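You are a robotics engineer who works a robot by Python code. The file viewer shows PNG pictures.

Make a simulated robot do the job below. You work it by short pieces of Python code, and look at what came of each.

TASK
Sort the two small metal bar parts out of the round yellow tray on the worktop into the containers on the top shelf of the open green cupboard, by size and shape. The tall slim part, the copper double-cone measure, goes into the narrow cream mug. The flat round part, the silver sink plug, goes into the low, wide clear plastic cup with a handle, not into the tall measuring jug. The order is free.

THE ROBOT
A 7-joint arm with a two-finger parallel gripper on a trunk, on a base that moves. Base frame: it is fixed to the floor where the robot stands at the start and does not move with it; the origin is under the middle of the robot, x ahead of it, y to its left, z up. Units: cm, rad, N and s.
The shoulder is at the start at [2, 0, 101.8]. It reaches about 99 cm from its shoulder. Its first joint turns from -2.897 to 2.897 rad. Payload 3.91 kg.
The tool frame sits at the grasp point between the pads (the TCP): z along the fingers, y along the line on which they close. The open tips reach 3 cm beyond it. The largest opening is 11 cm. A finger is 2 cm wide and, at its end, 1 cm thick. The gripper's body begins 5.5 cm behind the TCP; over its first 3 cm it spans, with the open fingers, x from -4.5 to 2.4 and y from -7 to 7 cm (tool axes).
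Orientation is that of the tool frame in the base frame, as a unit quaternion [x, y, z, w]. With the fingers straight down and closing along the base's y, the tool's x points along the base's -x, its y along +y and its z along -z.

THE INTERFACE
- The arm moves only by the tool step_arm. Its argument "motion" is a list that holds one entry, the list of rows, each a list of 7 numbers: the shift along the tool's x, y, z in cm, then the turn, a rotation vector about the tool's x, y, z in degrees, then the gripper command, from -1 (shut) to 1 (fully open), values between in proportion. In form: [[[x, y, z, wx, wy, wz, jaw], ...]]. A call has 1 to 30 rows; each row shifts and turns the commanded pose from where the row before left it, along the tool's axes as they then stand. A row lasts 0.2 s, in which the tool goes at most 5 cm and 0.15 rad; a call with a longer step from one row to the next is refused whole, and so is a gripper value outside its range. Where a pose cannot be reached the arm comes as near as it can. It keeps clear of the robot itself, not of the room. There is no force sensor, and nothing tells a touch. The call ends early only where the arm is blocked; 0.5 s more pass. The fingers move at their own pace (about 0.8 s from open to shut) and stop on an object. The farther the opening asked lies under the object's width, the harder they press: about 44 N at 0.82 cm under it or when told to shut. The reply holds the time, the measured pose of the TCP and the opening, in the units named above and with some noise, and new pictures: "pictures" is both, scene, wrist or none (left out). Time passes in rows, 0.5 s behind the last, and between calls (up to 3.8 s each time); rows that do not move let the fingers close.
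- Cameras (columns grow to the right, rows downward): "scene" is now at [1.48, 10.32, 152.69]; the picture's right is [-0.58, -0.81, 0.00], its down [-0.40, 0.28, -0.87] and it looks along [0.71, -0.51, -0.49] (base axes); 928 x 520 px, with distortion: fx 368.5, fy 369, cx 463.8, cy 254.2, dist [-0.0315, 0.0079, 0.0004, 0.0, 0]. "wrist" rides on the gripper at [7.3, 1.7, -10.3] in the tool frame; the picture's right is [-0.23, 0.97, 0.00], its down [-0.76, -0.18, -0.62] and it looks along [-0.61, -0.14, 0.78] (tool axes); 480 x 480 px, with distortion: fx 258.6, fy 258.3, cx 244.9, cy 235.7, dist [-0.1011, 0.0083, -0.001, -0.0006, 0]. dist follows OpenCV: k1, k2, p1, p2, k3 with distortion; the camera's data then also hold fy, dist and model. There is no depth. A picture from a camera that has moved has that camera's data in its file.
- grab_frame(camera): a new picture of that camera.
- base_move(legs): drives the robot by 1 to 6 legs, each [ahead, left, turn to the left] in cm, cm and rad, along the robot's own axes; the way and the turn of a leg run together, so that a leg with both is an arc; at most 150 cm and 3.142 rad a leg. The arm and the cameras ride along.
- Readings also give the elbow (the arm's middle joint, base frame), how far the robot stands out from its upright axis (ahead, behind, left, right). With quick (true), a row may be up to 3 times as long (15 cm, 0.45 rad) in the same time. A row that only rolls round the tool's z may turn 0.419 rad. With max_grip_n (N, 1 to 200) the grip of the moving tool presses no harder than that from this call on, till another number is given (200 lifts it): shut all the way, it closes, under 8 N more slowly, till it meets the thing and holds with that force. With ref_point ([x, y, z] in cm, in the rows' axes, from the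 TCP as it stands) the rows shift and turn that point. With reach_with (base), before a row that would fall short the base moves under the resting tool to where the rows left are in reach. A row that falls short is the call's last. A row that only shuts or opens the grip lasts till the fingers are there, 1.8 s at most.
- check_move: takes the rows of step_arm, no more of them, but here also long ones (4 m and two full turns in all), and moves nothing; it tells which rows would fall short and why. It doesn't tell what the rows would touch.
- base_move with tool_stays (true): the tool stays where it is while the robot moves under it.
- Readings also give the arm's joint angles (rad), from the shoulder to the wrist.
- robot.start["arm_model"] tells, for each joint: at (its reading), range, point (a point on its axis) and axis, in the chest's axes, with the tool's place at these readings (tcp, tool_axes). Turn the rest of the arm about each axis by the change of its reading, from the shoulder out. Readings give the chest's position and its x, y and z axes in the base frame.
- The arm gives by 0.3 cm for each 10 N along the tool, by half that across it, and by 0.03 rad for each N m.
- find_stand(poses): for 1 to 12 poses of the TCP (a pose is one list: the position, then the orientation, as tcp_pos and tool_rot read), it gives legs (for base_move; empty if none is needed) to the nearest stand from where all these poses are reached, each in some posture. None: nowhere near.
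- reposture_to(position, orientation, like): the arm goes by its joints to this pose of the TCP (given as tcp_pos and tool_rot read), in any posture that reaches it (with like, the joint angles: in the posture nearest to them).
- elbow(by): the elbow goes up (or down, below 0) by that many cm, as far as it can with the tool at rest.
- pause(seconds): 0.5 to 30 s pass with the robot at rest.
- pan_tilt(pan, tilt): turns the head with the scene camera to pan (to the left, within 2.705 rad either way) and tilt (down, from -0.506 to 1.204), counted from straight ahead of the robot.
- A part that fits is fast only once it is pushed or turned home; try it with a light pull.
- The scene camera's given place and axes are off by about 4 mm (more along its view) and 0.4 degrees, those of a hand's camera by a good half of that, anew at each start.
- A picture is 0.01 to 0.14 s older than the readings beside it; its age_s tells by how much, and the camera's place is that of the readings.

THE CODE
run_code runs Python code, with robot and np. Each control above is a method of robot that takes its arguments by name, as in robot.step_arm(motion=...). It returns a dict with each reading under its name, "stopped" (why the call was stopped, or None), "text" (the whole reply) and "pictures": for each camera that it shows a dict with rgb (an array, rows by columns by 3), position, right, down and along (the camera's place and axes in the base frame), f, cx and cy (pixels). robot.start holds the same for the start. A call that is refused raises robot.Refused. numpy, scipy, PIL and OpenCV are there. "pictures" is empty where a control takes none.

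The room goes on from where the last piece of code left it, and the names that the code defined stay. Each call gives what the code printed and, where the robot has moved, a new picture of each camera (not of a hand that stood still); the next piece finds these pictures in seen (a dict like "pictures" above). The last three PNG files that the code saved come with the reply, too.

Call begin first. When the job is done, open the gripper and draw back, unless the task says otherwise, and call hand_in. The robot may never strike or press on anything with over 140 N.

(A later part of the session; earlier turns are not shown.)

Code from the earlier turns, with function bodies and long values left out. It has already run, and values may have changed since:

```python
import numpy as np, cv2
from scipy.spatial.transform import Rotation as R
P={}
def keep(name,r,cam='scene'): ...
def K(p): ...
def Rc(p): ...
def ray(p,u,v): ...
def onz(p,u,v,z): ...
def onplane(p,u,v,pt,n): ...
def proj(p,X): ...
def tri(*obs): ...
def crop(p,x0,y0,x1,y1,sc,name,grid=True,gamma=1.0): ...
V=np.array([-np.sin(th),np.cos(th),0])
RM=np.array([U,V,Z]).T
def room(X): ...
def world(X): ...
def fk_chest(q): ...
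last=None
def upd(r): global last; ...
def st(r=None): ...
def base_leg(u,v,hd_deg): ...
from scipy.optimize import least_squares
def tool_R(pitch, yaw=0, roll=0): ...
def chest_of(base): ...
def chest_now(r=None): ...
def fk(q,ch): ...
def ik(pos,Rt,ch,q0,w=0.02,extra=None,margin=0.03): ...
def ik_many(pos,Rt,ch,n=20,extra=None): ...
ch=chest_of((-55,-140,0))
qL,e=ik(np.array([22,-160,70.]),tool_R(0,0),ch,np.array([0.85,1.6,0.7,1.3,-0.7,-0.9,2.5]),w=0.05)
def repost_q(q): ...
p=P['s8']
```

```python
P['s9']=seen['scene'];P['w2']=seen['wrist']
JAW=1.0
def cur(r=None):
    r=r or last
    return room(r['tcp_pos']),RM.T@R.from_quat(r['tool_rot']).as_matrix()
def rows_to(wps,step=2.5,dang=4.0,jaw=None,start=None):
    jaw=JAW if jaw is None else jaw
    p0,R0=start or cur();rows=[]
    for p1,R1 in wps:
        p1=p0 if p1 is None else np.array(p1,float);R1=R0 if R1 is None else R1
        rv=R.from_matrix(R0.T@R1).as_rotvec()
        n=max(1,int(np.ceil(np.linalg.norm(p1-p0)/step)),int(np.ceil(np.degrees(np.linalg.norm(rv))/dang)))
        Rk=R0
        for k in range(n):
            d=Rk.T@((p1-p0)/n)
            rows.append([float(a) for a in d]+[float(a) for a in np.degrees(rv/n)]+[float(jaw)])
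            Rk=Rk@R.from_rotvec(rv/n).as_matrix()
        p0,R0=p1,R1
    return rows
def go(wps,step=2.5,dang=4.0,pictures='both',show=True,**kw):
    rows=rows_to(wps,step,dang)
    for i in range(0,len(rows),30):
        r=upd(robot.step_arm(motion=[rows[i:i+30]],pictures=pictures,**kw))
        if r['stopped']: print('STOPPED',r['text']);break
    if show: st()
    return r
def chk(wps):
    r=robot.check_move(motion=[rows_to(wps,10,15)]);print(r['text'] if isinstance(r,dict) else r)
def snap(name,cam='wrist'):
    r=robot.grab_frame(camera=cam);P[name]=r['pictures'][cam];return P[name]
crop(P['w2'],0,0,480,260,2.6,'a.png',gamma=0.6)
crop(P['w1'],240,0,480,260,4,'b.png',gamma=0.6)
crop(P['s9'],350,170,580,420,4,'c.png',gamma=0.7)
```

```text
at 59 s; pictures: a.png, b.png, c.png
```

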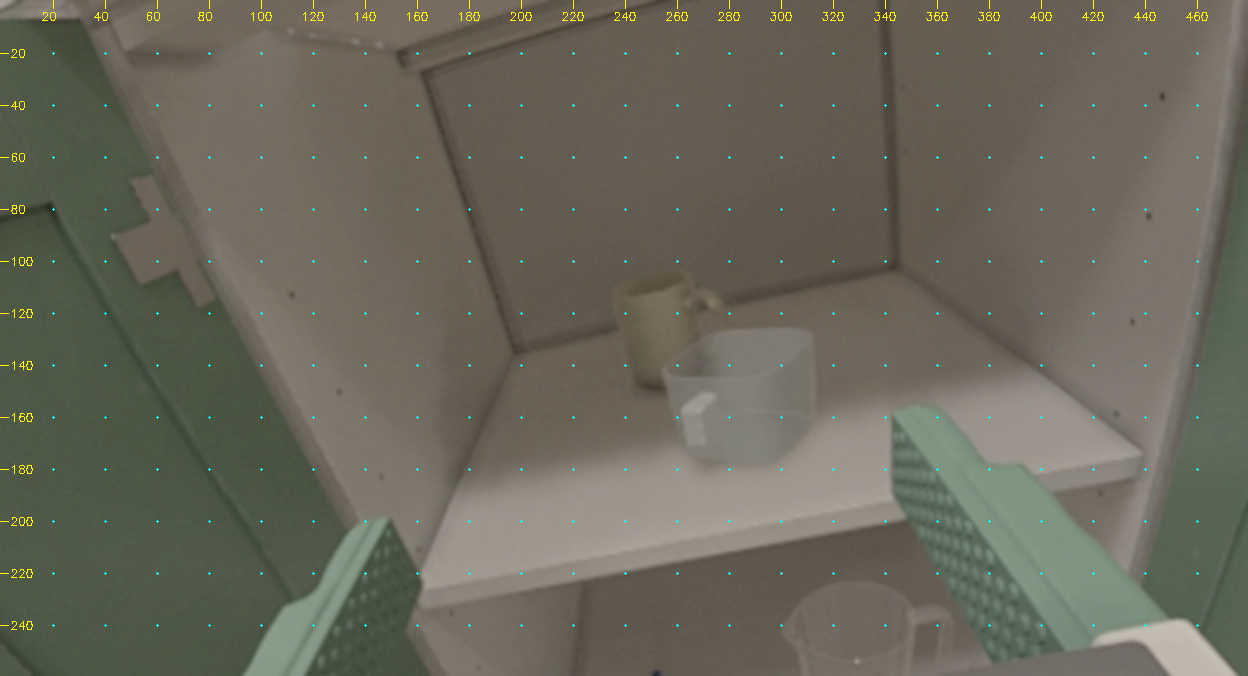

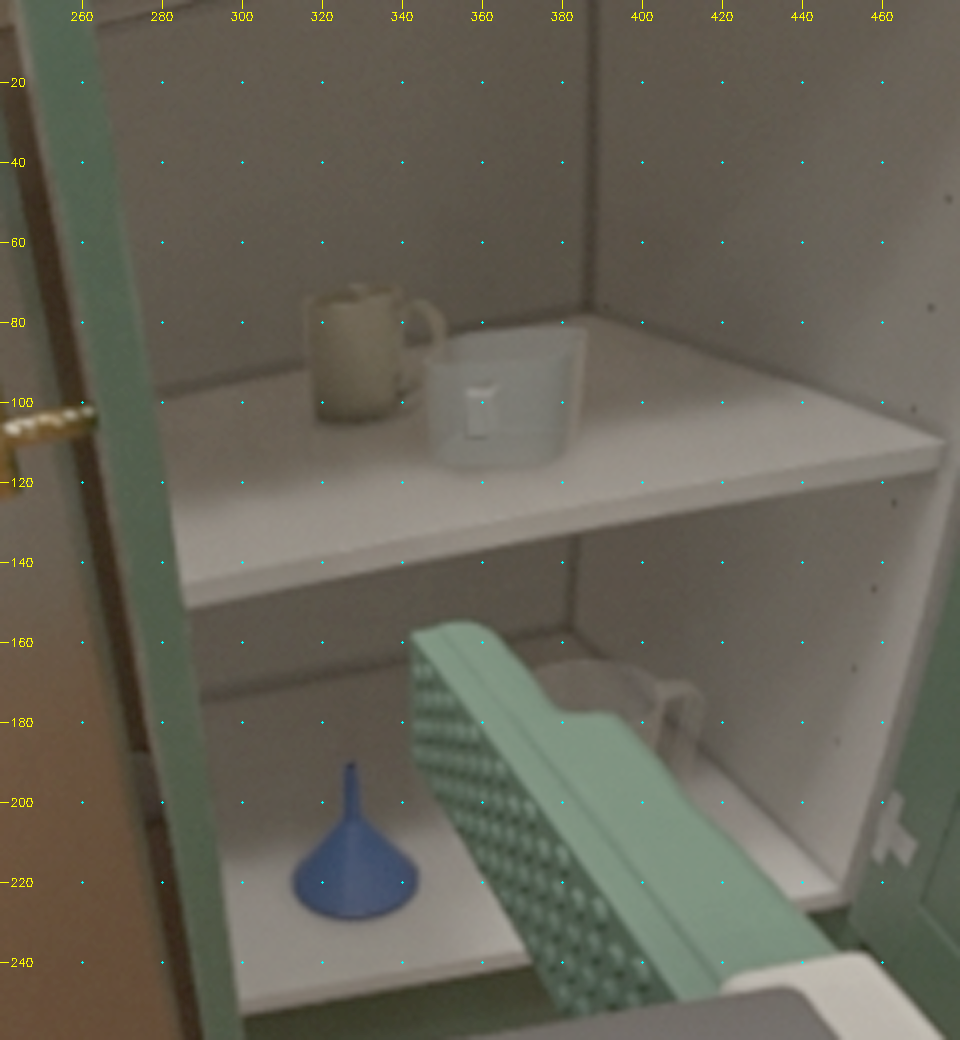

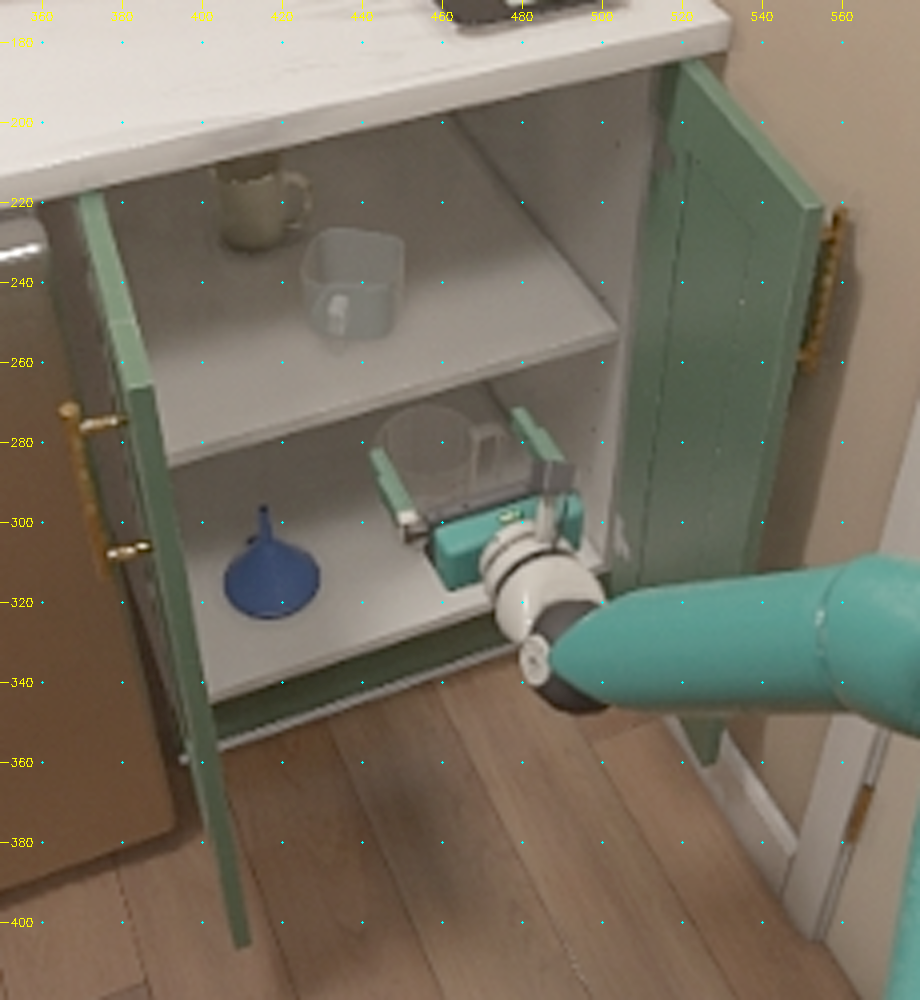

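```python
def T(*o):
    X,e=tri(*[(P[n],u,v) for n,u,v in o]);return room(X),e
print('shelf FR',T(('w2',438.5,174),('w1',475.5,110),('s9',503.5,251),('s7',532.5,231.5)))
print('shelf BR',T(('w2',344.5,103),('w1',387,78)))
print('funnel tip',T(('w2',252,258.5),('w1',327,190.5),('s9',415.3,296.5)))
for z in (51,52,53):
    print(z,'FL',room(onz(P['w2'],162,227,z)),'FR',room(onz(P['w2'],438.5,174,z)),'BL',room(onz(P['w2'],198,135,z)),'BR',room(onz(P['w2'],344.5,103,z)))
print('mug top ctr',T(('w2',251,109),('w1',327.7,72.5),('s7',444,195.5)))
print('rail',room(onplane(P['w2'],48,23,world([0,-138,0]),V)),room(onplane(P['w2'],80,21,world([0,-138,0]),V)),room(onplane(P['w2'],163,27,world([0,-138,0]),V)))
# link sizes
p=P['s9'];q=np.array(last['joint angles']);t,Rm,pts,_=fk(q,chest_now())
print(proj(p,[world(x) for x in pts]),[np.linalg.norm(world(x)-p['position']) for x in pts])
for x in (pts[4],pts[5],(pts[4]+pts[5])/2): print('depth',(world(x)-p['position'])@p['along'])
```

```text
shelf FR (array([  45.46, -186.03,   53.59]), [0.44, 0.18, 0.05, 0.29])
shelf BR (array([ 100.06, -187.61,   53.36]), [0.29, 0.29])
funnel tip (array([  57.66, -149.85,   30.57]), [0.69, 0.19, 0.86])
51 FL [  50.37 -135.57   51.  ] FR [  50.28 -189.61   51.  ] BL [ 112.19 -133.82   51.  ] BR [ 110.21 -190.63   51.  ]
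52 FL [  48.79 -136.46   52.  ] FR [  48.7  -188.46   52.  ] BL [ 108.27 -134.78   52.  ] BR [ 106.37 -189.44   52.  ]
53 FL [  47.21 -137.35   53.  ] FR [  47.12 -187.31   53.  ] BL [ 104.35 -135.73   53.  ] BR [ 102.52 -188.25   53.  ]
mug top ctr (array([  75.55, -156.59,   62.98]), [0.87, 0.3, 1.09])
rail [  43.34 -138.     85.78] [  51.05 -138.     86.18] [  96.12 -138.     86.73]
[[551.59 622.64]
 [579.36 604.54]
 [603.39 490.76]
 [614.16 340.05]
 [570.19 327.58]
 [495.49 332.3 ]
 [484.43 314.14]] [np.float64(67.58085766694596), np.float64(50.66210793798458), np.float64(54.359815032989), np.float64(71.53805009482886), np.float64(82.07370013667058), np.float64(102.73081153330676), np.float64(106.62000688889319)]
depth 77.42416557213444
depth 100.14578954647999
depth 88.78497755930721
at 59 s; pictures: none, as the robot has not moved
```

```python
p=P['w0']
for z in (15,20,25,30,35):
    print(z,'kneeR',onz(p,299,71,z),'kneeL',onz(p,425,41,z),'body',onz(p,331,22,z),onz(p,392,12,z))
print('feet',onz(p,299,43,2),onz(p,380,24,2))
r=upd(robot.pan_tilt(pan=0.3,tilt=1.2));keep('s10',r)
r=upd(robot.pan_tilt(pan=1.5,tilt=1.2));keep('s11',r)
r=upd(robot.pan_tilt(pan=-0.4,tilt=0.95))
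```

```text
15 kneeR [ 30.57 -19.19  15.  ] kneeL [28.33 28.84 15.  ] body [17.03 -6.06 15.  ] [17.27 15.83 15.  ]
20 kneeR [ 29.95 -19.99  20.  ] kneeL [27.81 25.86 20.  ] body [17.03 -7.45 20.  ] [17.26 13.44 20.  ]
25 kneeR [ 29.33 -20.79  25.  ] kneeL [27.29 22.88 25.  ] body [17.02 -8.85 25.  ] [17.24 11.05 25.  ]
30 kneeR [ 28.72 -21.59  30.  ] kneeL [26.78 19.9  30.  ] body [ 17.02 -10.25  30.  ] [17.23  8.66 30.  ]
35 kneeR [ 28.1  -22.39  35.  ] kneeL [26.26 16.92 35.  ] body [ 17.02 -11.64  35.  ] [17.21  6.26 35.  ]
feet [ 21.95 -15.75   2.  ] [20.87 17.1   2.  ]
at 64 s; pictures: scene, wrist, s10.png, s11.png
```

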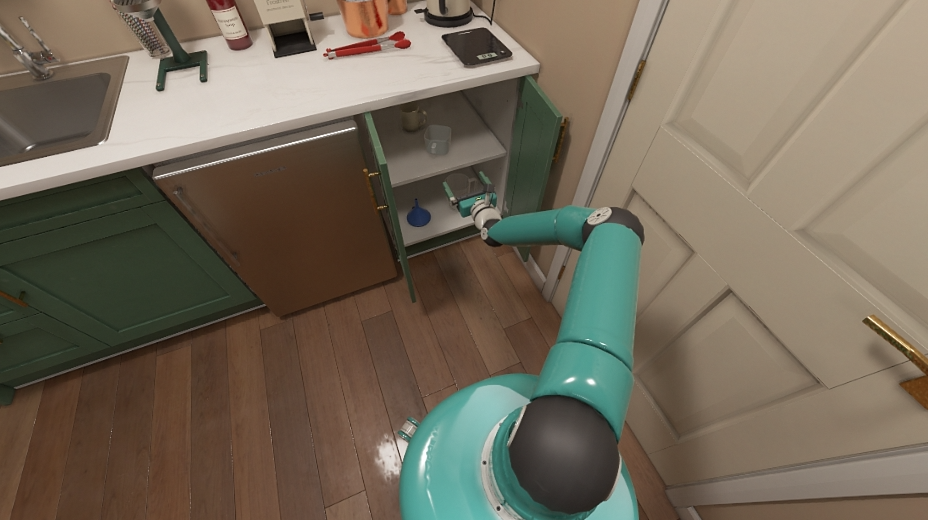

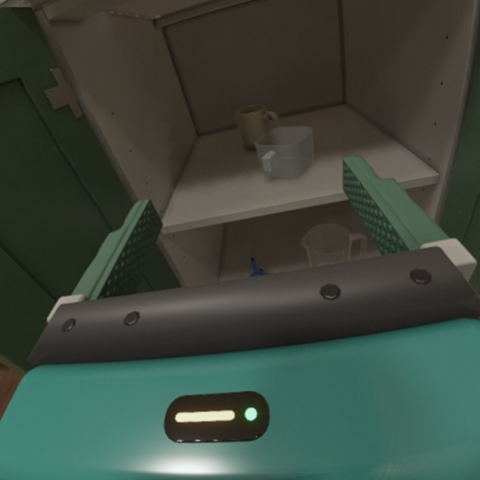

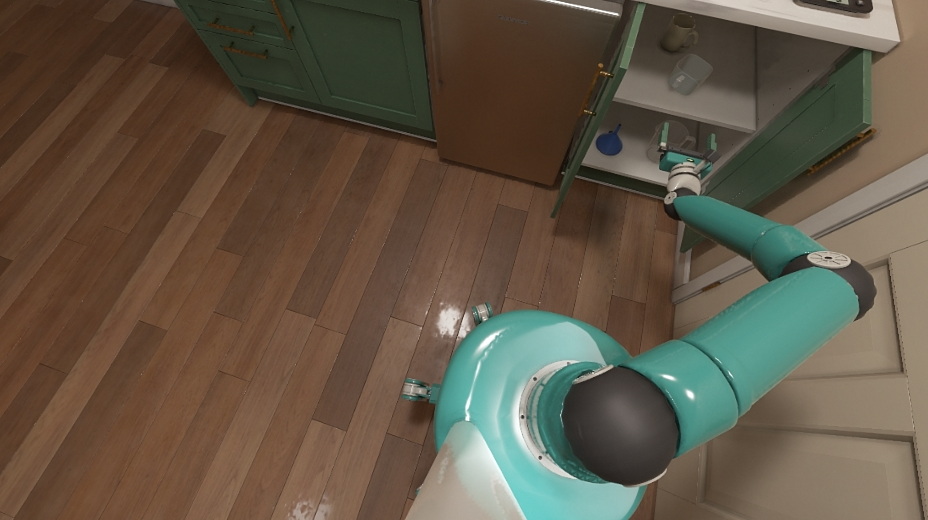

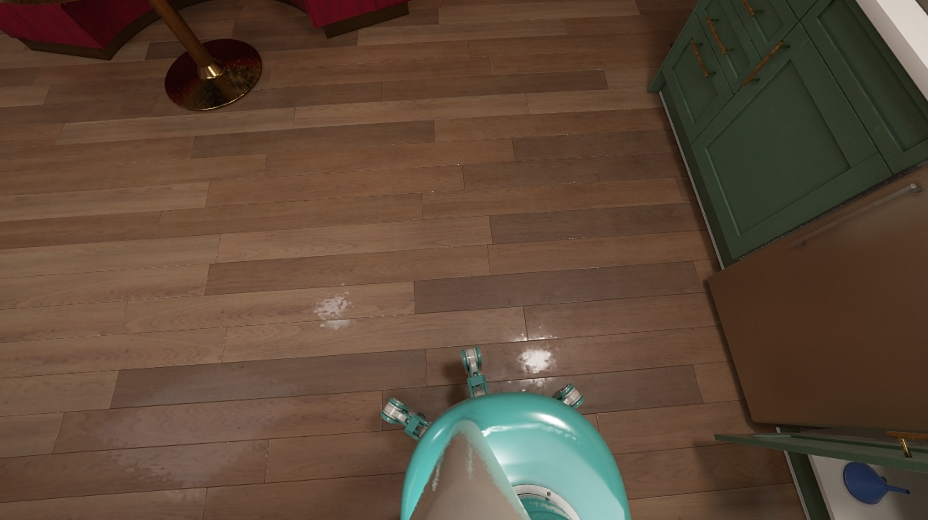

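```python
p=P['s10'];c,_=chest_now();print(c,room(p['position']))
for z in (70,76,82):
    print(z,[room(onz(p,u,v,z))-c*[1,1,0] for u,v in [(530,310),(580,322),(610,338),(460,345),(436,420)]])
print('door edge bottom',room(onz(p,554,217,10)),'top',room(onz(p,622,68,86)))
def clear(q,ch):
    t,Rm,pts,_=fk(q,ch)
    segs=[(pts[1],pts[3],6.0),(pts[3],pts[4],5.0),(pts[4],pts[5],4.2),(pts[5],t-Rm[:,2]*13,4.2),(t+Rm@[7.3,1.7,-10.3],t+Rm@[7.3,1.7,-12.3],2.2)]
    boxes={'top':([40,-200,86],[110,30,90]),'ldoor':([16.5,-138,10],[43,-135,86]),'rdoor':([16,-190,10],[43,-185.5,86]),'lside':([42,-138.5,10],[105,-135,86]),'wall':([-200,-200,0],[110,-188,200]),'shelf':([45,-187,51],[101,-137,53.6])}
    out={}
    for n,(lo,hi) in boxes.items():
        best=[]
        for a,b,rad in segs:
            X=a+np.linspace(0,1,30)[:,None]*(b-a)
            best.append(np.linalg.norm(X-np.clip(X,lo,hi),axis=1).min()-rad)
        out[n]=(round(float(min(best)),1),int(np.argmin(best)))
    return out
for base in [(-9,-143,0),(-12,-143,0)]:
    ch=chest_of(base);print(base)
    for pos,pitch in [([75.5,-156.6,75],0),([75.5,-156.6,65],0),([75.5,-156.6,65],15),([75.5,-156.6,72],15),([60,-156.6,75],0),([40,-156.6,75],0)]:
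      for j2 in (1.7,2.0):
        q,e=ik(np.array(pos),tool_R(pitch),ch,np.array([0.7,j2,1.4,1.1,-0.4,-0.43,1.69]),extra=lambda q,pts:0.5*(q[1]-j2))
        print(pos,pitch,q,round(e,2),fk(q,ch)[2][3],clear(q,ch))
```

```text
[ -58.33 -137.61  101.84] [ -58.9  -120.23  147.36]
70 [array([20.36,  9.06, 70.  ]), array([20.95, -1.66, 70.  ]), array([19.48, -8.3 , 70.  ]), array([ 8.99, 21.14, 70.  ]), array([-5.93, 21.33, 70.  ])]
76 [array([18.74,  9.7 , 76.  ]), array([19.28, -0.18, 76.  ]), array([17.93, -6.31, 76.  ]), array([ 8.25, 20.85, 76.  ]), array([-5.51, 21.02, 76.  ])]
82 [array([17.11, 10.35, 82.  ]), array([17.61,  1.29, 82.  ]), array([16.37, -4.32, 82.  ]), array([ 7.51, 20.56, 82.  ]), array([-5.09, 20.72, 82.  ])]
door edge bottom [  19.55 -135.48   10.  ] top [  17.89 -134.07   86.  ]
(-9, -143, 0)
[75.5, -156.6, 75] 0 [ 0.79  1.7   1.06  1.2  -0.78 -0.66  2.52] 0.0 [  21.68 -167.26   94.81] {'top': (-2.9, 2), 'ldoor': (16.9, 0), 'rdoor': (14.3, 0), 'lside': (13.9, 3), 'wall': (14.7, 0), 'shelf': (17.2, 2)}
[75.5, -156.6, 75] 0 [ 0.89  2.    1.48  1.2  -0.91 -0.44  2.14] 0.0 [  17.69 -167.25   85.56] {'top': (1.5, 4), 'ldoor': (15.8, 0), 'rdoor': (12.3, 0), 'lside': (13.9, 3), 'wall': (14.8, 0), 'shelf': (17.2, 2)}
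[75.5, -156.6, 65] 0 [ 0.51  1.71  0.58  0.93 -0.68 -0.86  2.96] 0.0 [  26.51 -159.25   93.24] {'top': (-2.1, 1), 'ldoor': (12.5, 0), 'rdoor': (20.2, 1), 'lside': (13.9, 3), 'wall': (22.7, 1), 'shelf': (7.2, 2)}
[75.5, -156.6, 65] 0 [ 0.74  2.    1.25  0.93 -1.18 -0.58  2.64] 0.0 [  20.63 -163.22   84.78] {'top': (6.2, 1), 'ldoor': (13.2, 0), 'rdoor': (16.3, 0), 'lside': (13.9, 3), 'wall': (18.8, 0), 'shelf': (7.2, 2)}
[75.5, -156.6, 65] 15 [ 0.67  1.7   0.88  1.05 -0.58 -0.5   2.56] 0.0 [  24.13 -163.79   94.14] {'top': (-2.1, 2), 'ldoor': (15.0, 0), 'rdoor': (16.7, 1), 'lside': (13.9, 3), 'wall': (18.2, 0), 'shelf': (10.6, 3)}
[75.5, -156.6, 65] 15 [ 0.81  2.    1.39  1.05 -0.53 -0.33  1.9 ] 0.0 [  19.37 -165.18   85.24] {'top': (4.7, 2), 'ldoor': (14.5, 0), 'rdoor': (14.3, 0), 'lside': (13.9, 2), 'wall': (16.8, 0), 'shelf': (10.6, 3)}
[75.5, -156.6, 72] 15 [ 0.81  1.7   1.12  1.21 -0.36 -0.44  2.11] 0.0 [  21.37 -167.69   95.05] {'top': (-3.9, 2), 'ldoor': (17.2, 0), 'rdoor': (14.0, 0), 'lside': (13.9, 3), 'wall': (14.3, 0), 'shelf': (17.6, 3)}
[75.5, -156.6, 72] 15 [ 0.89  2.    1.53  1.21 -0.12 -0.37  1.38] 0.0 [  17.88 -167.25   85.85] {'top': (1.4, 2), 'ldoor': (15.8, 0), 'rdoor': (12.2, 0), 'lside': (13.9, 2), 'wall': (14.7, 0), 'shelf': (17.6, 3)}
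[60, -156.6, 75] 0 [ 1.18  1.7   1.03  1.78 -0.77 -0.83  2.26] 0.0 [  10.51 -176.23   94.76] {'top': (1.5, 4), 'ldoor': (14.4, 3), 'rdoor': (7.5, 1), 'lside': (13.9, 3), 'wall': (5.8, 0), 'shelf': (17.2, 3)}
[60, -156.6, 75] 0 [ 1.32  2.    1.25  1.78 -0.79 -0.61  1.92] 0.0 [   5.11 -175.     84.75] {'top': (1.5, 4), 'ldoor': (14.4, 2), 'rdoor': (8.3, 1), 'lside': (13.9, 3), 'wall': (7.0, 0), 'shelf': (17.2, 3)}
[40, -156.6, 75] 0 [ 1.64  1.7   0.83  2.27 -1.   -0.92  2.14] 0.0 [  -6.59 -180.44   94.17] {'top': (8.7, 4), 'ldoor': (14.4, 3), 'rdoor': (11.9, 1), 'lside': (19.3, 3), 'wall': (1.6, 0), 'shelf': (23.8, 3)}
[40, -156.6, 75] 0 [ 1.9   2.    0.92  2.27 -0.98 -0.6   1.84] 0.0 [ -14.72 -175.81   83.75] {'top': (8.7, 4), 'ldoor': (14.4, 2), 'rdoor': (18.0, 2), 'lside': (19.3, 3), 'wall': (6.2, 0), 'shelf': (23.8, 3)}
(-12, -143, 0)
[75.5, -156.6, 75] 0 [ 0.7   1.7   1.03  1.04 -0.8  -0.62  2.63] 0.0 [  20.84 -164.42   94.7 ] {'top': (-2.7, 2), 'ldoor': (16.7, 0), 'rdoor': (16.3, 1), 'lside': (13.9, 3), 'wall': (17.6, 0), 'shelf': (17.2, 2)}
[75.5, -156.6, 75] 0 [ 0.79  2.    1.54  1.04 -1.   -0.38  2.25] 0.0 [  17.11 -164.67   85.78] {'top': (1.5, 4), 'ldoor': (15.6, 0), 'rdoor': (14.8, 0), 'lside': (13.9, 3), 'wall': (17.3, 0), 'shelf': (17.2, 2)}
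[75.5, -156.6, 65] 0 [ 0.5   1.83  0.78  0.71 -0.87 -0.71  2.97] 0.0 [  22.99 -157.71   89.31] {'top': (1.6, 1), 'ldoor': (11.2, 0), 'rdoor': (20.9, 1), 'lside': (13.9, 3), 'wall': (23.4, 1), 'shelf': (7.2, 2)}
[75.5, -156.6, 65] 0 [ 0.61  2.    1.27  0.71 -1.27 -0.54  2.82] 0.0 [  20.16 -159.3    84.89] {'top': (6.3, 1), 'ldoor': (11.7, 0), 'rdoor': (19.4, 1), 'lside': (13.9, 3), 'wall': (21.9, 1), 'shelf': (7.2, 2)}
[75.5, -156.6, 65] 15 [ 0.55  1.71  0.79  0.87 -0.62 -0.45  2.75] 0.0 [  23.25 -160.04   93.8 ] {'top': (-1.9, 2), 'ldoor': (13.8, 0), 'rdoor': (19.4, 1), 'lside': (13.9, 3), 'wall': (21.9, 1), 'shelf': (10.6, 3)}
[75.5, -156.6, 65] 15 [ 0.7   2.    1.45  0.87 -0.63 -0.26  2.01] 0.0 [  18.84 -162.02   85.42] {'top': (4.7, 2), 'ldoor': (13.7, 0), 'rdoor': (17.5, 0), 'lside': (13.9, 2), 'wall': (20.0, 0), 'shelf': (10.6, 3)}
[75.5, -156.6, 72] 15 [ 0.72  1.7   1.11  1.05 -0.39 -0.38  2.2 ] 0.0 [  20.54 -164.92   94.95] {'top': (-4.0, 2), 'ldoor': (17.0, 0), 'rdoor': (16.1, 1), 'lside': (13.9, 3), 'wall': (17.1, 0), 'shelf': (17.6, 3)}
[75.5, -156.6, 72] 15 [ 0.78  2.    1.6   1.05 -0.1  -0.3   1.35] 0.0 [  17.3  -164.67   86.1 ] {'top': (1.3, 2), 'ldoor': (15.6, 0), 'rdoor': (14.8, 0), 'lside': (13.9, 2), 'wall': (17.3, 0), 'shelf': (17.6, 3)}
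[60, -156.6, 75] 0 [ 1.11  1.7   1.05  1.68 -0.76 -0.81  2.29] 0.0 [   9.73 -174.97   94.81] {'top': (1.5, 4), 'ldoor': (14.4, 3), 'rdoor': (8.5, 1), 'lside': (13.9, 3), 'wall': (7.0, 0), 'shelf': (17.2, 3)}
[60, -156.6, 75] 0 [ 1.24  2.    1.29  1.68 -0.79 -0.59  1.95] 0.0 [   4.63 -174.01   84.89] {'top': (1.5, 4), 'ldoor': (14.4, 2), 'rdoor': (9.1, 1), 'lside': (13.9, 3), 'wall': (8.0, 0), 'shelf': (17.2, 3)}
[40, -156.6, 75] 0 [ 1.56  1.7   0.87  2.21 -0.95 -0.92  2.15] 0.0 [  -6.63 -180.31   94.28] {'top': (8.7, 4), 'ldoor': (14.4, 3), 'rdoor': (11.9, 1), 'lside': (19.3, 3), 'wall': (1.7, 0), 'shelf': (23.8, 3)}
[40, -156.6, 75] 0 [ 1.79  2.    0.98  2.21 -0.93 -0.63  1.85] 0.0 [ -14.27 -176.51   83.9 ] {'top': (8.7, 4), 'ldoor': (14.4, 2), 'rdoor': (17.5, 2), 'lside': (19.3, 3), 'wall': (5.5, 0), 'shelf': (23.8, 3)}
at 64 s; pictures: none, as the robot has not moved
```

```python
r=upd(robot.elbow(by=-12));st();print(r['text'])
print(clear(np.array(last['joint angles']),chest_now()))
r=upd(robot.base_move(legs=[base_leg(-34,-141,0)]));st()
print(clear(np.array(last['joint angles']),chest_now()))
```

```text
t 65.7 stop None | tcp room [  18.76 -157.56   69.93] w 10.98 | x [0. 0. 1.] y [ 0. -1.  0.] z [ 1.  0. -0.]
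  q [1.117, 1.983, 1.276, 1.337, -1.124, -0.494, 2.4] elbow [ -37.59 -166.94   85.37] base room [ -58.37 -137.25] hd -0.1 out [80.0, 32.6, 37.3, 37.1]
clock: 65.7
tcp_pos: [-1.14, -158.67, 69.93]
tool_rot: [0.707, -0.044, 0.705, 0.044]
width: 10.98
joint angles: [1.117, 1.983, 1.276, 1.337, -1.124, -0.494, 2.4]
elbow: [-58.22, -160.91, 85.37]
robot x, y, heading: [-75.11, -128.85, -0.128]
stands out: [80.0, 32.6, 37.3, 37.1]
chest position: [-75.1, -129.21, 101.84]
chest axes: [[0.9922, -0.1245, -0.0001], [0.1245, 0.9922, 0.0], [0.0001, 0.0, 1.0]]
head pan, tilt: [-0.398, 0.951]
{'top': (30.5, 4), 'ldoor': (18.2, 3), 'rdoor': (25.0, 4), 'lside': (36.9, 3), 'wall': (15.2, 0), 'shelf': (38.5, 3)}
t 70.0 stop None | tcp room [  42.88 -161.5    69.98] w 10.98 | x [0. 0. 1.] y [-0. -1.  0.] z [ 1. -0. -0.]
  q [1.117, 1.981, 1.272, 1.339, -1.126, -0.496, 2.403] elbow [ -13.53 -170.37   85.7 ] base room [ -34.19 -140.99] hd 0.1 out [80.0, 32.1, 37.2, 37.2]
{'top': (9.2, 4), 'ldoor': (19.2, 2), 'rdoor': (16.3, 2), 'lside': (21.7, 3), 'wall': (11.5, 0), 'shelf': (18.1, 3)}
at 70 s; pictures: scene, wrist
```

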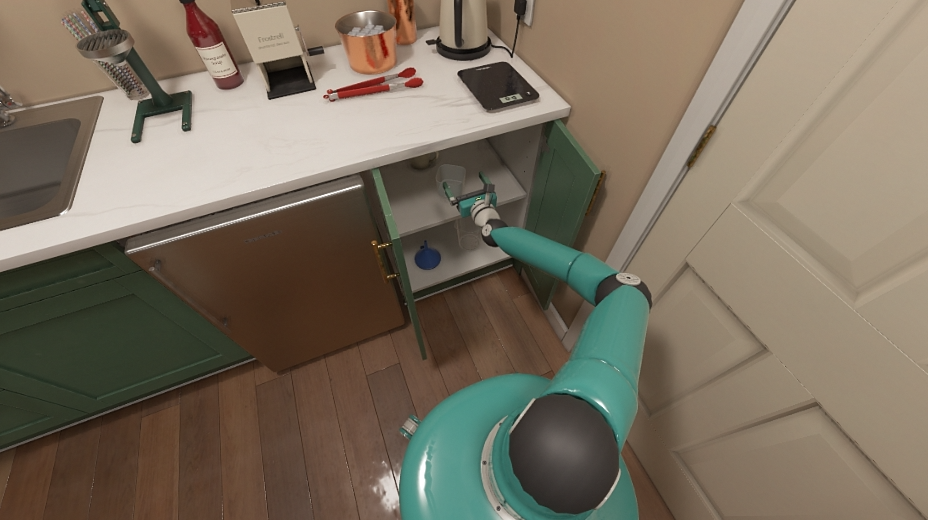

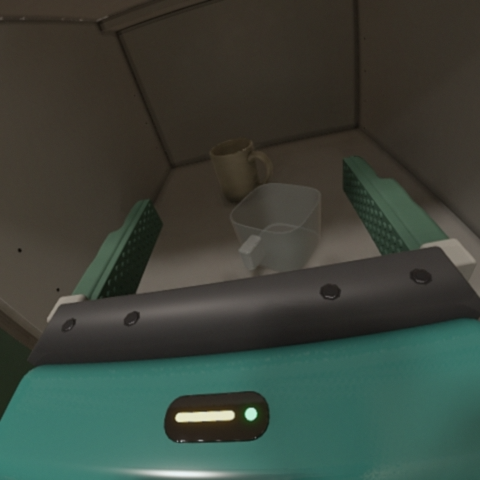

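```python
P['s12']=seen['scene'];P['w3']=seen['wrist']
def clr(): print('  clear',clear(np.array(last['joint angles']),chest_now()))
go([([44,-151,70],tool_R(0,0))]);clr();snap('w4')
go([([46,-170,70],tool_R(0,0))]);clr();snap('w5')
crop(P['w3'],190,120,340,290,6,'a.png',gamma=0.55)
crop(P['w4'],220,110,420,290,6,'b.png',gamma=0.55)
crop(P['w5'],130,130,310,320,6,'c.png',gamma=0.55)
```

```text
t 71.4 stop None | tcp room [  43.83 -150.97   69.92] w 10.98 | x [0. 0. 1.] y [-0. -1.  0.] z [ 1. -0.  0.]
  q [0.908, 1.827, 1.08, 1.41, -0.803, -0.782, 2.337] elbow [  -6.99 -167.8    90.38] base room [ -34.18 -141.  ] hd 0.1 out [80.9, 32.1, 37.2, 37.2]
  clear {'top': (8.7, 4), 'ldoor': (8.7, 2), 'rdoor': (19.0, 1), 'lside': (12.5, 3), 'wall': (14.3, 0), 'shelf': (17.4, 3)}
t 73.5 stop None | tcp room [  45.98 -169.85   70.19] w 10.98 | x [0. 0. 1.] y [ 0. -1.  0.] z [ 1.  0. -0.]
  q [0.963, 1.789, 1.035, 1.035, -1.293, -0.576, 2.978] elbow [  -8.3  -169.64   91.38] base room [ -34.18 -141.  ] hd 0.1 out [83.3, 32.1, 37.2, 37.2]
  clear {'top': (7.2, 4), 'ldoor': (27.6, 2), 'rdoor': (10.4, 2), 'lside': (28.3, 3), 'wall': (10.8, 1), 'shelf': (16.1, 3)}
at 74 s; pictures: scene, wrist, a.png, b.png, c.png
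```

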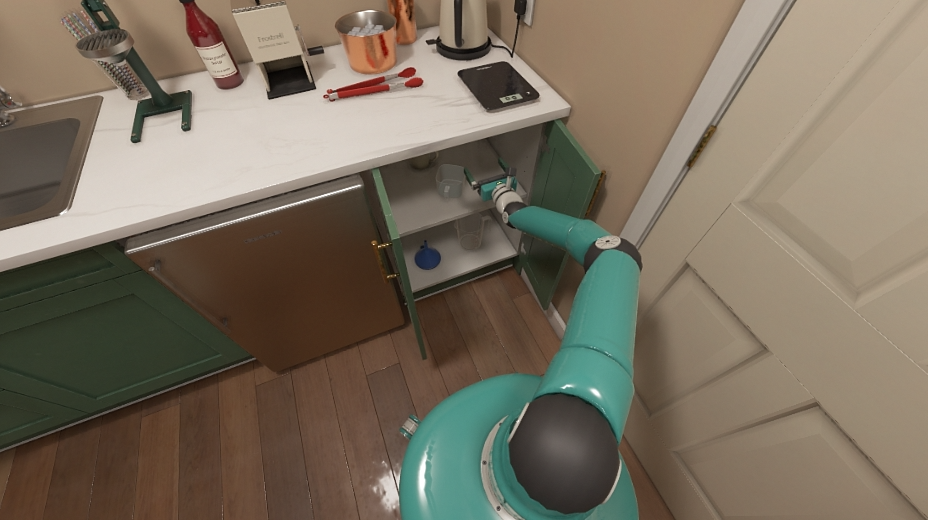

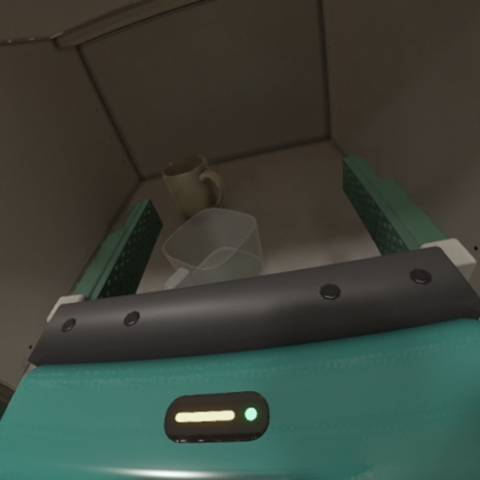

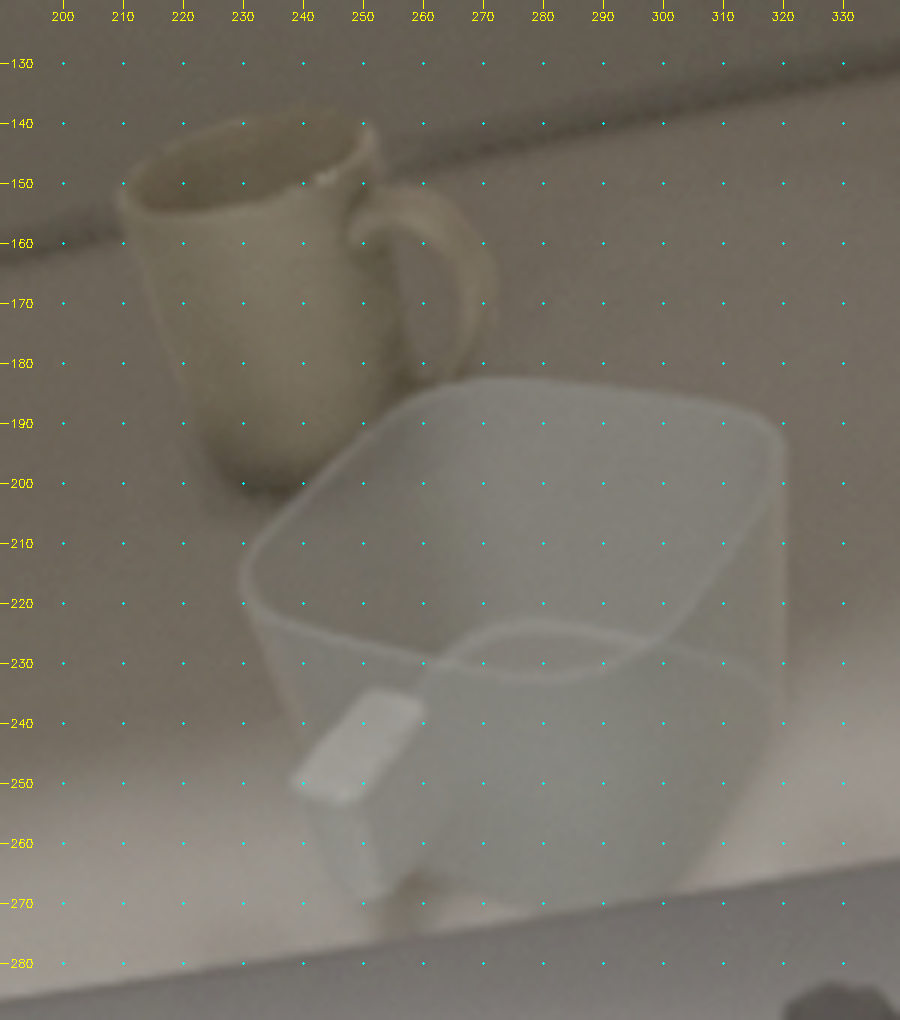

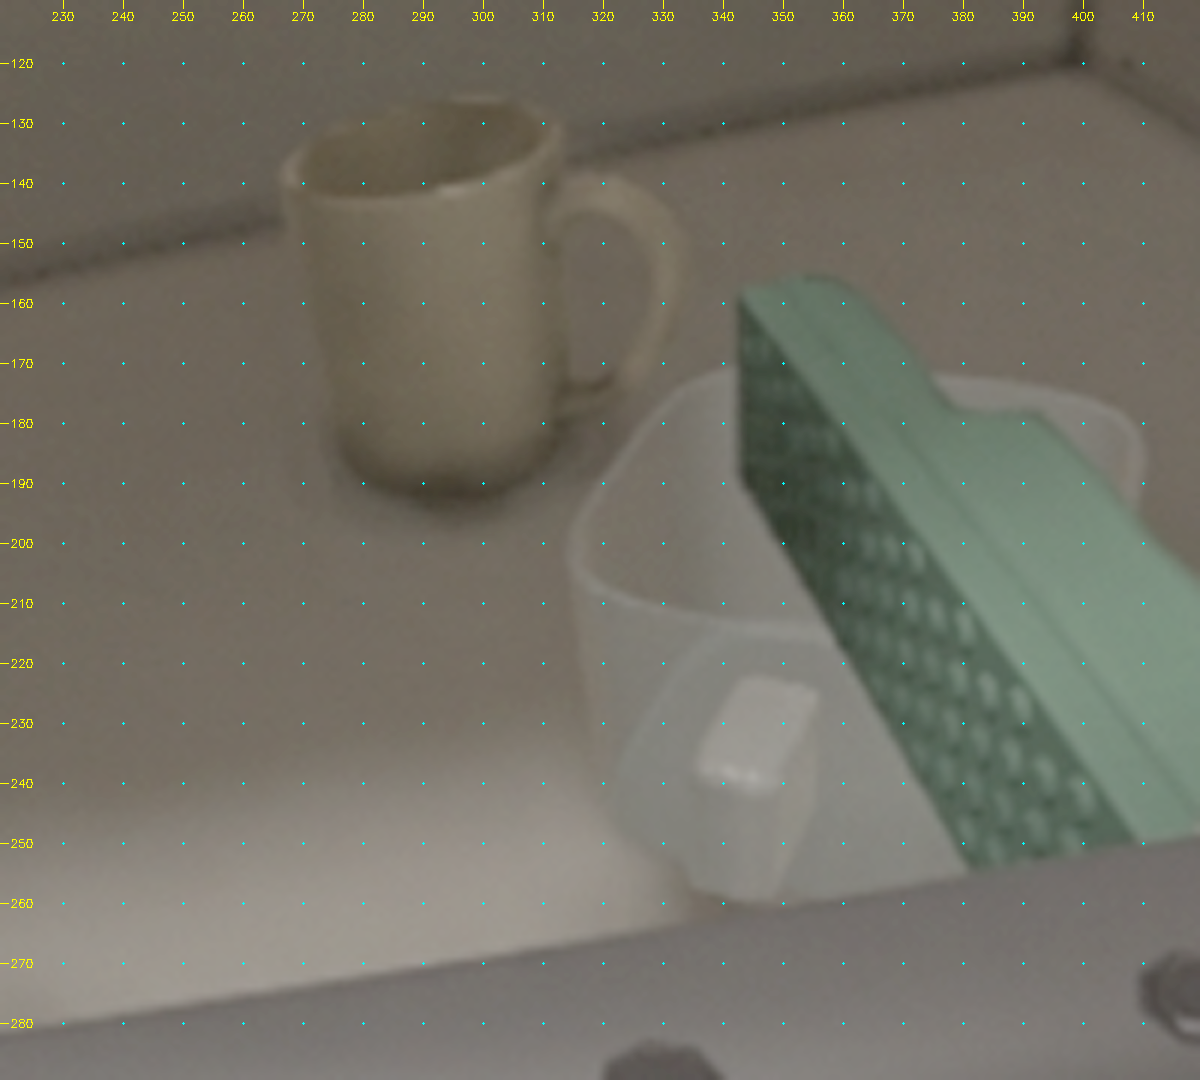

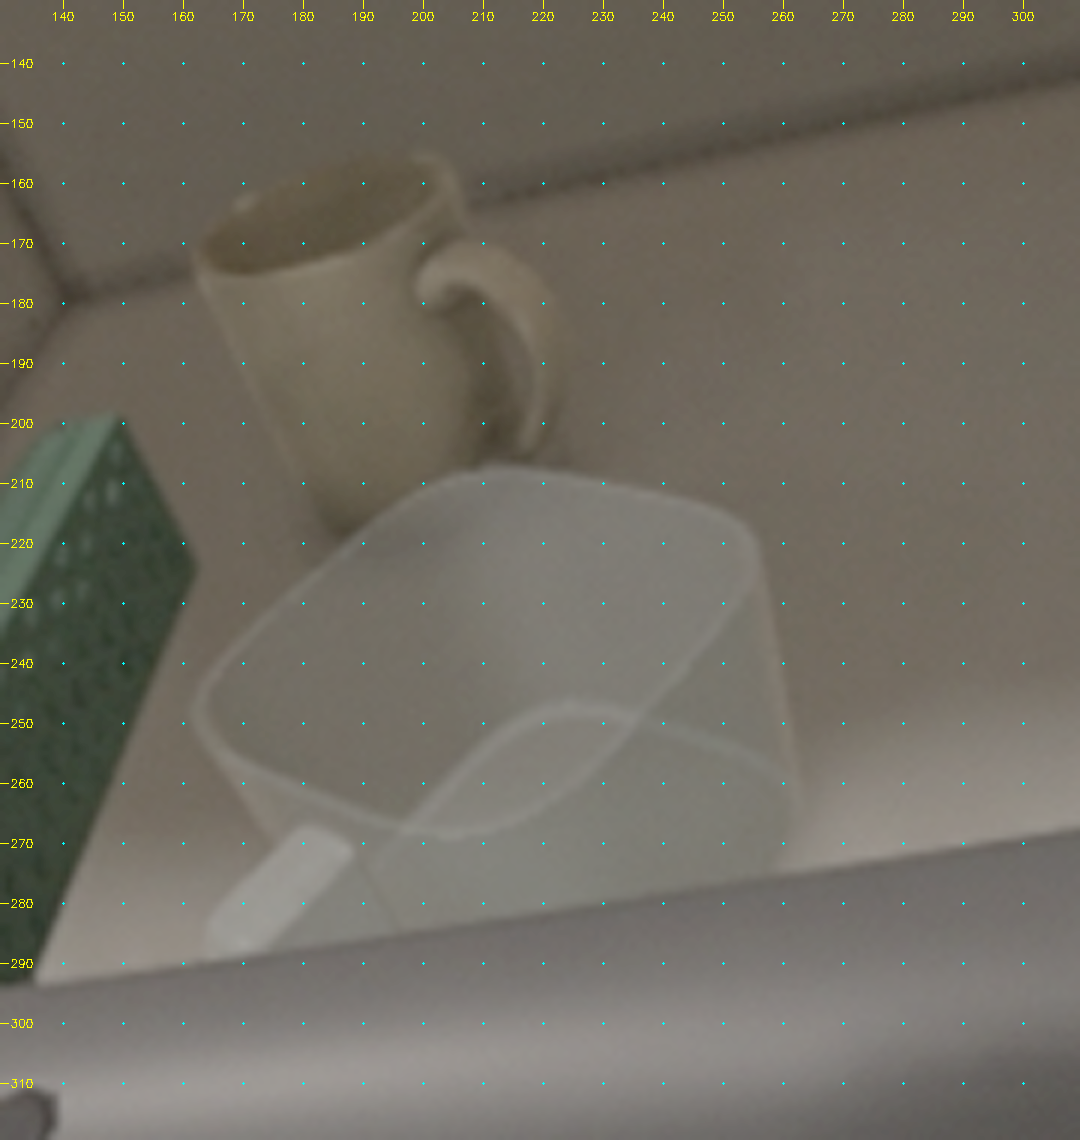

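```python
def rp(n,u,v,z): return room(onz(P[n],u,v,z))
def fit_circle(obs,x0):
    def f(x):
        e=[]
        a=np.linspace(0,2*np.pi,360)
        C=np.c_[x[0]+x[3]*np.cos(a),x[1]+x[3]*np.sin(a),0*a+x[2]]@RM.T
        for n,pts in obs.items():
            uv=proj(P[n],C)
            for pt in pts: e.append(polyd(uv,pt))
        return e
    so=least_squares(f,x0,diff_step=1e-5);return so.x,np.sqrt(np.mean(so.fun**2))
def polyd(uv,pt):
    a=uv[:-1];d=uv[1:]-a;t=np.clip(((pt-a)*d).sum(1)/((d*d).sum(1)+1e-12),0,1)
    e=pt-(a+t[:,None]*d);k=np.argmin((e*e).sum(1))
    return np.sign(d[k,0]*e[k,1]-d[k,1]*e[k,0])*np.linalg.norm(e[k])
mug={'w3':[(210.5,152),(215,155),(225,154.7),(235,152.8),(243,149.5),(249,145.5),(251,141.5),(245,138.3),(235,138.8),(225,141.3),(215,146.5)],
'w4':[(267.5,139),(272,142.5),(285,143),(295,141.3),(305,137.5),(312,131),(308,127),(298,126),(285,128),(273,132.5)],
'w5':[(162.5,171.5),(168,175.3),(180,174.3),(192,170),(200,164.5),(203.5,158.5),(200,155.5),(188,156),(175,161),(166,166.5)]}
print('mug',fit_circle(mug,[75.5,-156.6,63,3.5]))
cup={'w3':[(230.3,215),(233,221.5),(245,226),(262,230),(280,232.7),(292,230),(300,225),(310,212),(318,199),(320,193),(315,188.3),(300,185.5),(275,182.8),(264,184),(255,189),(245,198),(235,208)],
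'w4':[(315.3,202),(318,208),(330,212),(350,214.5),(318,193),(325,183),(333,174.5),(340,171.5),(380,172.5),(400,176),(408,180),(410,187)],
'w5':[(162.3,248),(168,256),(185,264),(203,268.5),(218,265),(230,256),(245,238),(254,226),(255,220),(248,214.5),(232,210.5),(213,207.7),(200,211),(188,220),(175,232),(166,241)]}
def rrect(x):
    cu,cv,z,a,b,rr,ang=x;o=[]
    for k,(sx,sy) in enumerate([(1,1),(-1,1),(-1,-1),(1,-1)]):
        t=np.linspace(k*np.pi/2,(k+1)*np.pi/2,15)
        o+=list(np.c_[sx*(a-rr)+rr*np.cos(t),sy*(b-rr)+rr*np.sin(t)])
    o=np.array(o+[o[0]]);c,s_=np.cos(ang),np.sin(ang)
    return np.c_[cu+o[:,0]*c-o[:,1]*s_,cv+o[:,0]*s_+o[:,1]*c,0*o[:,0]+z]
def fit_cup(obs,x0):
    def f(x):
        C=rrect(x)@RM.T
        return [polyd(proj(P[n],C),pt) for n,pts in obs.items() for pt in pts]
    so=least_squares(f,x0,diff_step=1e-5);return so.x,np.sqrt(np.mean(so.fun**2))
cx_,e=fit_cup(cup,[59,-163,61,5.5,5,2,-0.45]);print('cup',cx_,e,np.degrees(cx_[6]))
print('handle',T(('w3',251.5,234.5),('w4',344,222.3),('w5',180.5,267)),T(('w3',238,250),('w4',335.5,237.5),('w5',163.5,285)))
print('BL',T(('w3',173,167),('w5',141,179.5)),'BR',T(('w3',359,126),('w4',399.5,120.5),('w5',331,138)))
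print('mug foot near',rp('w4',295,192.5,53.5))
```

```text
mug (array([  78.22, -157.06,   62.48,    3.79]), np.float64(0.4657205410748676))
cup [  60.36 -162.92   59.95    4.96    4.89    2.65   -0.59] 0.4809312277040196 -33.68175111756856
handle (array([  56.65, -159.62,   58.78]), [0.06, 0.03, 0.03]) (array([  54.35, -158.05,   58.76]), [0.05, 0.09, 0.04])
BL (array([  97.31, -138.14,   54.45]), [0.17, 0.17]) BR (array([ 101.65, -188.28,   52.71]), [0.11, 0.09, 0.02])
mug foot near [  74.02 -156.26   53.5 ]
at 74 s; pictures: none, as the robot has not moved
```

```python
go([([44,-156,70],tool_R(0,-15))],pictures='none');clr()
r=upd(robot.elbow(by=-12));st()
for i in range(3):
    r=upd(robot.step_arm(motion=[[[0,0,0,0,0,0,1]]*2]));print('zero',r['joint angles'],r['elbow'][2])
for i in range(4):
    r=upd(robot.step_arm(motion=[[[-0.5,0,0,0,0,0,1]]]));print('1row',r['joint angles'],r['elbow'][2])
r=upd(robot.step_arm(motion=[[[0.25,0,0,0,0,0,1]]*8]));print('8row',r['joint angles'],r['elbow'][2])
st()
```

```text
t 75.2 stop None | tcp room [  44.13 -156.08   69.82] w 10.98 | x [0. 0. 1.] y [-0.26 -0.97  0.  ] z [ 0.97 -0.26  0.  ]
  q [0.88, 1.829, 1.082, 1.367, -0.588, -0.969, 2.215] elbow [  -6.34 -166.75   90.18] base room [ -34.18 -141.  ] hd 0.1 out [82.8, 32.1, 37.2, 37.2]
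  clear {'top': (8.7, 4), 'ldoor': (8.7, 2), 'rdoor': (19.1, 1), 'lside': (13.5, 3), 'wall': (15.0, 0), 'shelf': (16.8, 3)}
t 76.2 stop None | tcp room [  44.13 -156.06   69.83] w 10.98 | x [0. 0. 1.] y [-0.26 -0.97  0.  ] z [ 0.97 -0.26 -0.  ]
  q [0.969, 2.044, 1.325, 1.368, -0.731, -0.833, 1.993] elbow [ -10.04 -166.77   83.39] base room [ -34.17 -140.99] hd 0.1 out [82.8, 32.1, 37.2, 37.2]
zero [0.969, 2.042, 1.323, 1.367, -0.733, -0.833, 1.997] 83.39
zero [0.969, 2.042, 1.323, 1.367, -0.733, -0.833, 1.997] 83.39
zero [0.969, 2.042, 1.323, 1.367, -0.733, -0.833, 1.997] 83.39
1row [0.958, 2.028, 1.299, 1.356, -0.733, -0.845, 2.026] 83.94
1row [0.946, 2.009, 1.269, 1.346, -0.726, -0.86, 2.061] 84.49
1row [0.932, 1.993, 1.241, 1.332, -0.721, -0.876, 2.094] 84.93
1row [0.92, 1.976, 1.211, 1.323, -0.714, -0.89, 2.126] 85.41
8row [0.871, 1.806, 1.059, 1.372, -0.571, -0.981, 2.234] 91.27
t 82.3 stop None | tcp room [  44.11 -156.14   70.01] w 10.98 | x [-0.  0.  1.] y [-0.26 -0.97  0.  ] z [ 0.97 -0.26  0.  ]
  q [0.871, 1.806, 1.059, 1.372, -0.571, -0.981, 2.234] elbow [  -5.9  -167.1    91.27] base room [ -34.18 -141.  ] hd 0.1 out [82.8, 32.1, 37.2, 37.2]
at 82 s; pictures: scene, wrist
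```

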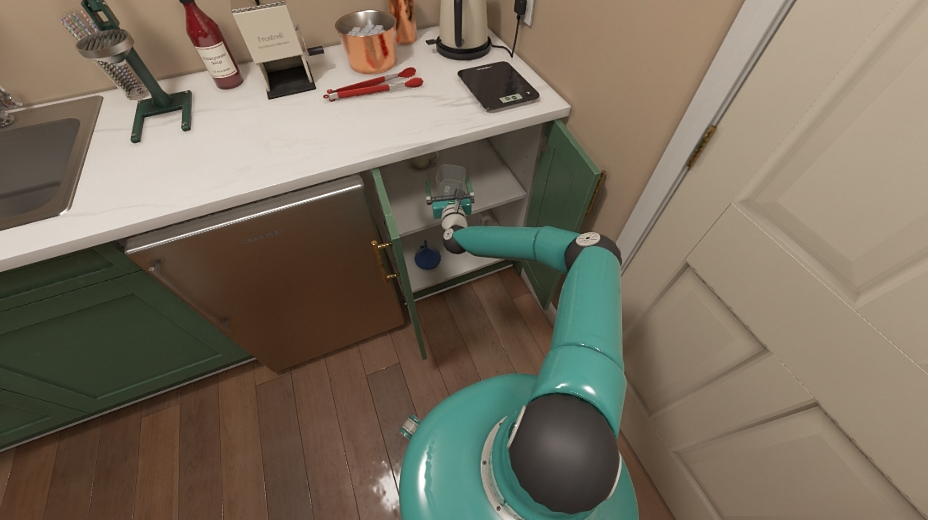

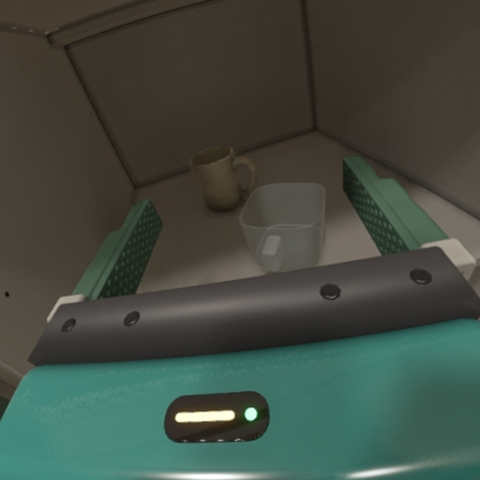

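```python
P['w6']=seen['wrist'];P['s13']=seen['scene']
r=upd(robot.base_move(legs=[base_leg(-62,-139,0)]));st()
go([(None,tool_R(-25,-15))],pictures='none');snap('w7')
go([([cur()[0][0],-156,80],tool_R(-5,-15))],pictures='none');snap('w8')
r=upd(robot.base_move(legs=[base_leg(-80,-135,0)]));st()
r=upd(robot.base_move(legs=[base_leg(-80,-80,0)]));st()
crop(P['w7'],0,0,480,300,2.6,'a.png',gamma=0.6)
crop(P['w8'],0,0,480,300,2.6,'b.png',gamma=0.6)
for n,u,v,z in [('s4',542,264,91),('s0',341,353,91),('s4',633,297,90),('s0',433,348,90),('s4',648,333,90),('s4',541,252,92)]: print(n,rp(n,u,v,z))
```

```text
t 87.2 stop None | tcp room [  15.23 -153.86   70.01] w 10.98 | x [-0.  0.  1.] y [-0.25 -0.97  0.  ] z [ 0.97 -0.25  0.  ]
  q [0.869, 1.806, 1.059, 1.37, -0.571, -0.979, 2.236] elbow [ -34.98 -164.68   91.26] base room [ -63.05 -139.48] hd 0.2 out [82.8, 32.1, 37.3, 37.2]
t 88.9 stop None | tcp room [  15.27 -153.84   70.02] w 10.98 | x [-0.41  0.11  0.91] y [-0.26 -0.97 -0.  ] z [ 0.87 -0.24  0.42]
  q [0.705, 1.93, 0.988, 1.035, -0.955, -1.299, 2.581] elbow [ -32.38 -159.41   86.53] base room [ -63.06 -139.48] hd 0.2 out [83.0, 32.1, 37.3, 37.2]
t 90.6 stop None | tcp room [  15.12 -155.9    79.96] w 10.98 | x [-0.08  0.03  1.  ] y [-0.26 -0.97  0.01] z [ 0.96 -0.26  0.09]
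  q [0.93, 1.635, 1.079, 1.51, -0.506, -1.014, 2.225] elbow [ -36.09 -167.12   97.19] base room [ -63.06 -139.48] hd 0.2 out [82.9, 32.1, 37.3, 37.2]
t 94.1 stop None | tcp room [  -2.22 -151.54   79.97] w 10.98 | x [-0.08  0.03  1.  ] y [-0.26 -0.97  0.01] z [ 0.96 -0.26  0.09]
  q [0.93, 1.635, 1.079, 1.508, -0.508, -1.014, 2.227] elbow [ -53.07 -162.83   97.22] base room [ -80.44 -134.68] hd -0.4 out [82.9, 32.2, 37.1, 37.2]
t 101.7 stop None | tcp room [ -2.08 -94.99  80.  ] w 10.98 | x [-0.08  0.03  1.  ] y [-0.26 -0.97  0.01] z [ 0.96 -0.26  0.09]
  q [0.93, 1.635, 1.079, 1.51, -0.506, -1.014, 2.225] elbow [ -52.75 -106.48   97.59] base room [-80.33 -78.2 ] hd -0.0 out [82.9, 33.3, 37.1, 37.2]
s4 [69.96  5.37 91.  ]
s0 [69.78  5.56 91.  ]
s4 [ 62.33 -15.01  90.  ]
s0 [ 62.18 -14.49  90.  ]
s4 [ 52.22 -15.87  90.  ]
s4 [73.34  5.64 92.  ]
at 102 s; pictures: scene, wrist, a.png, b.png
```

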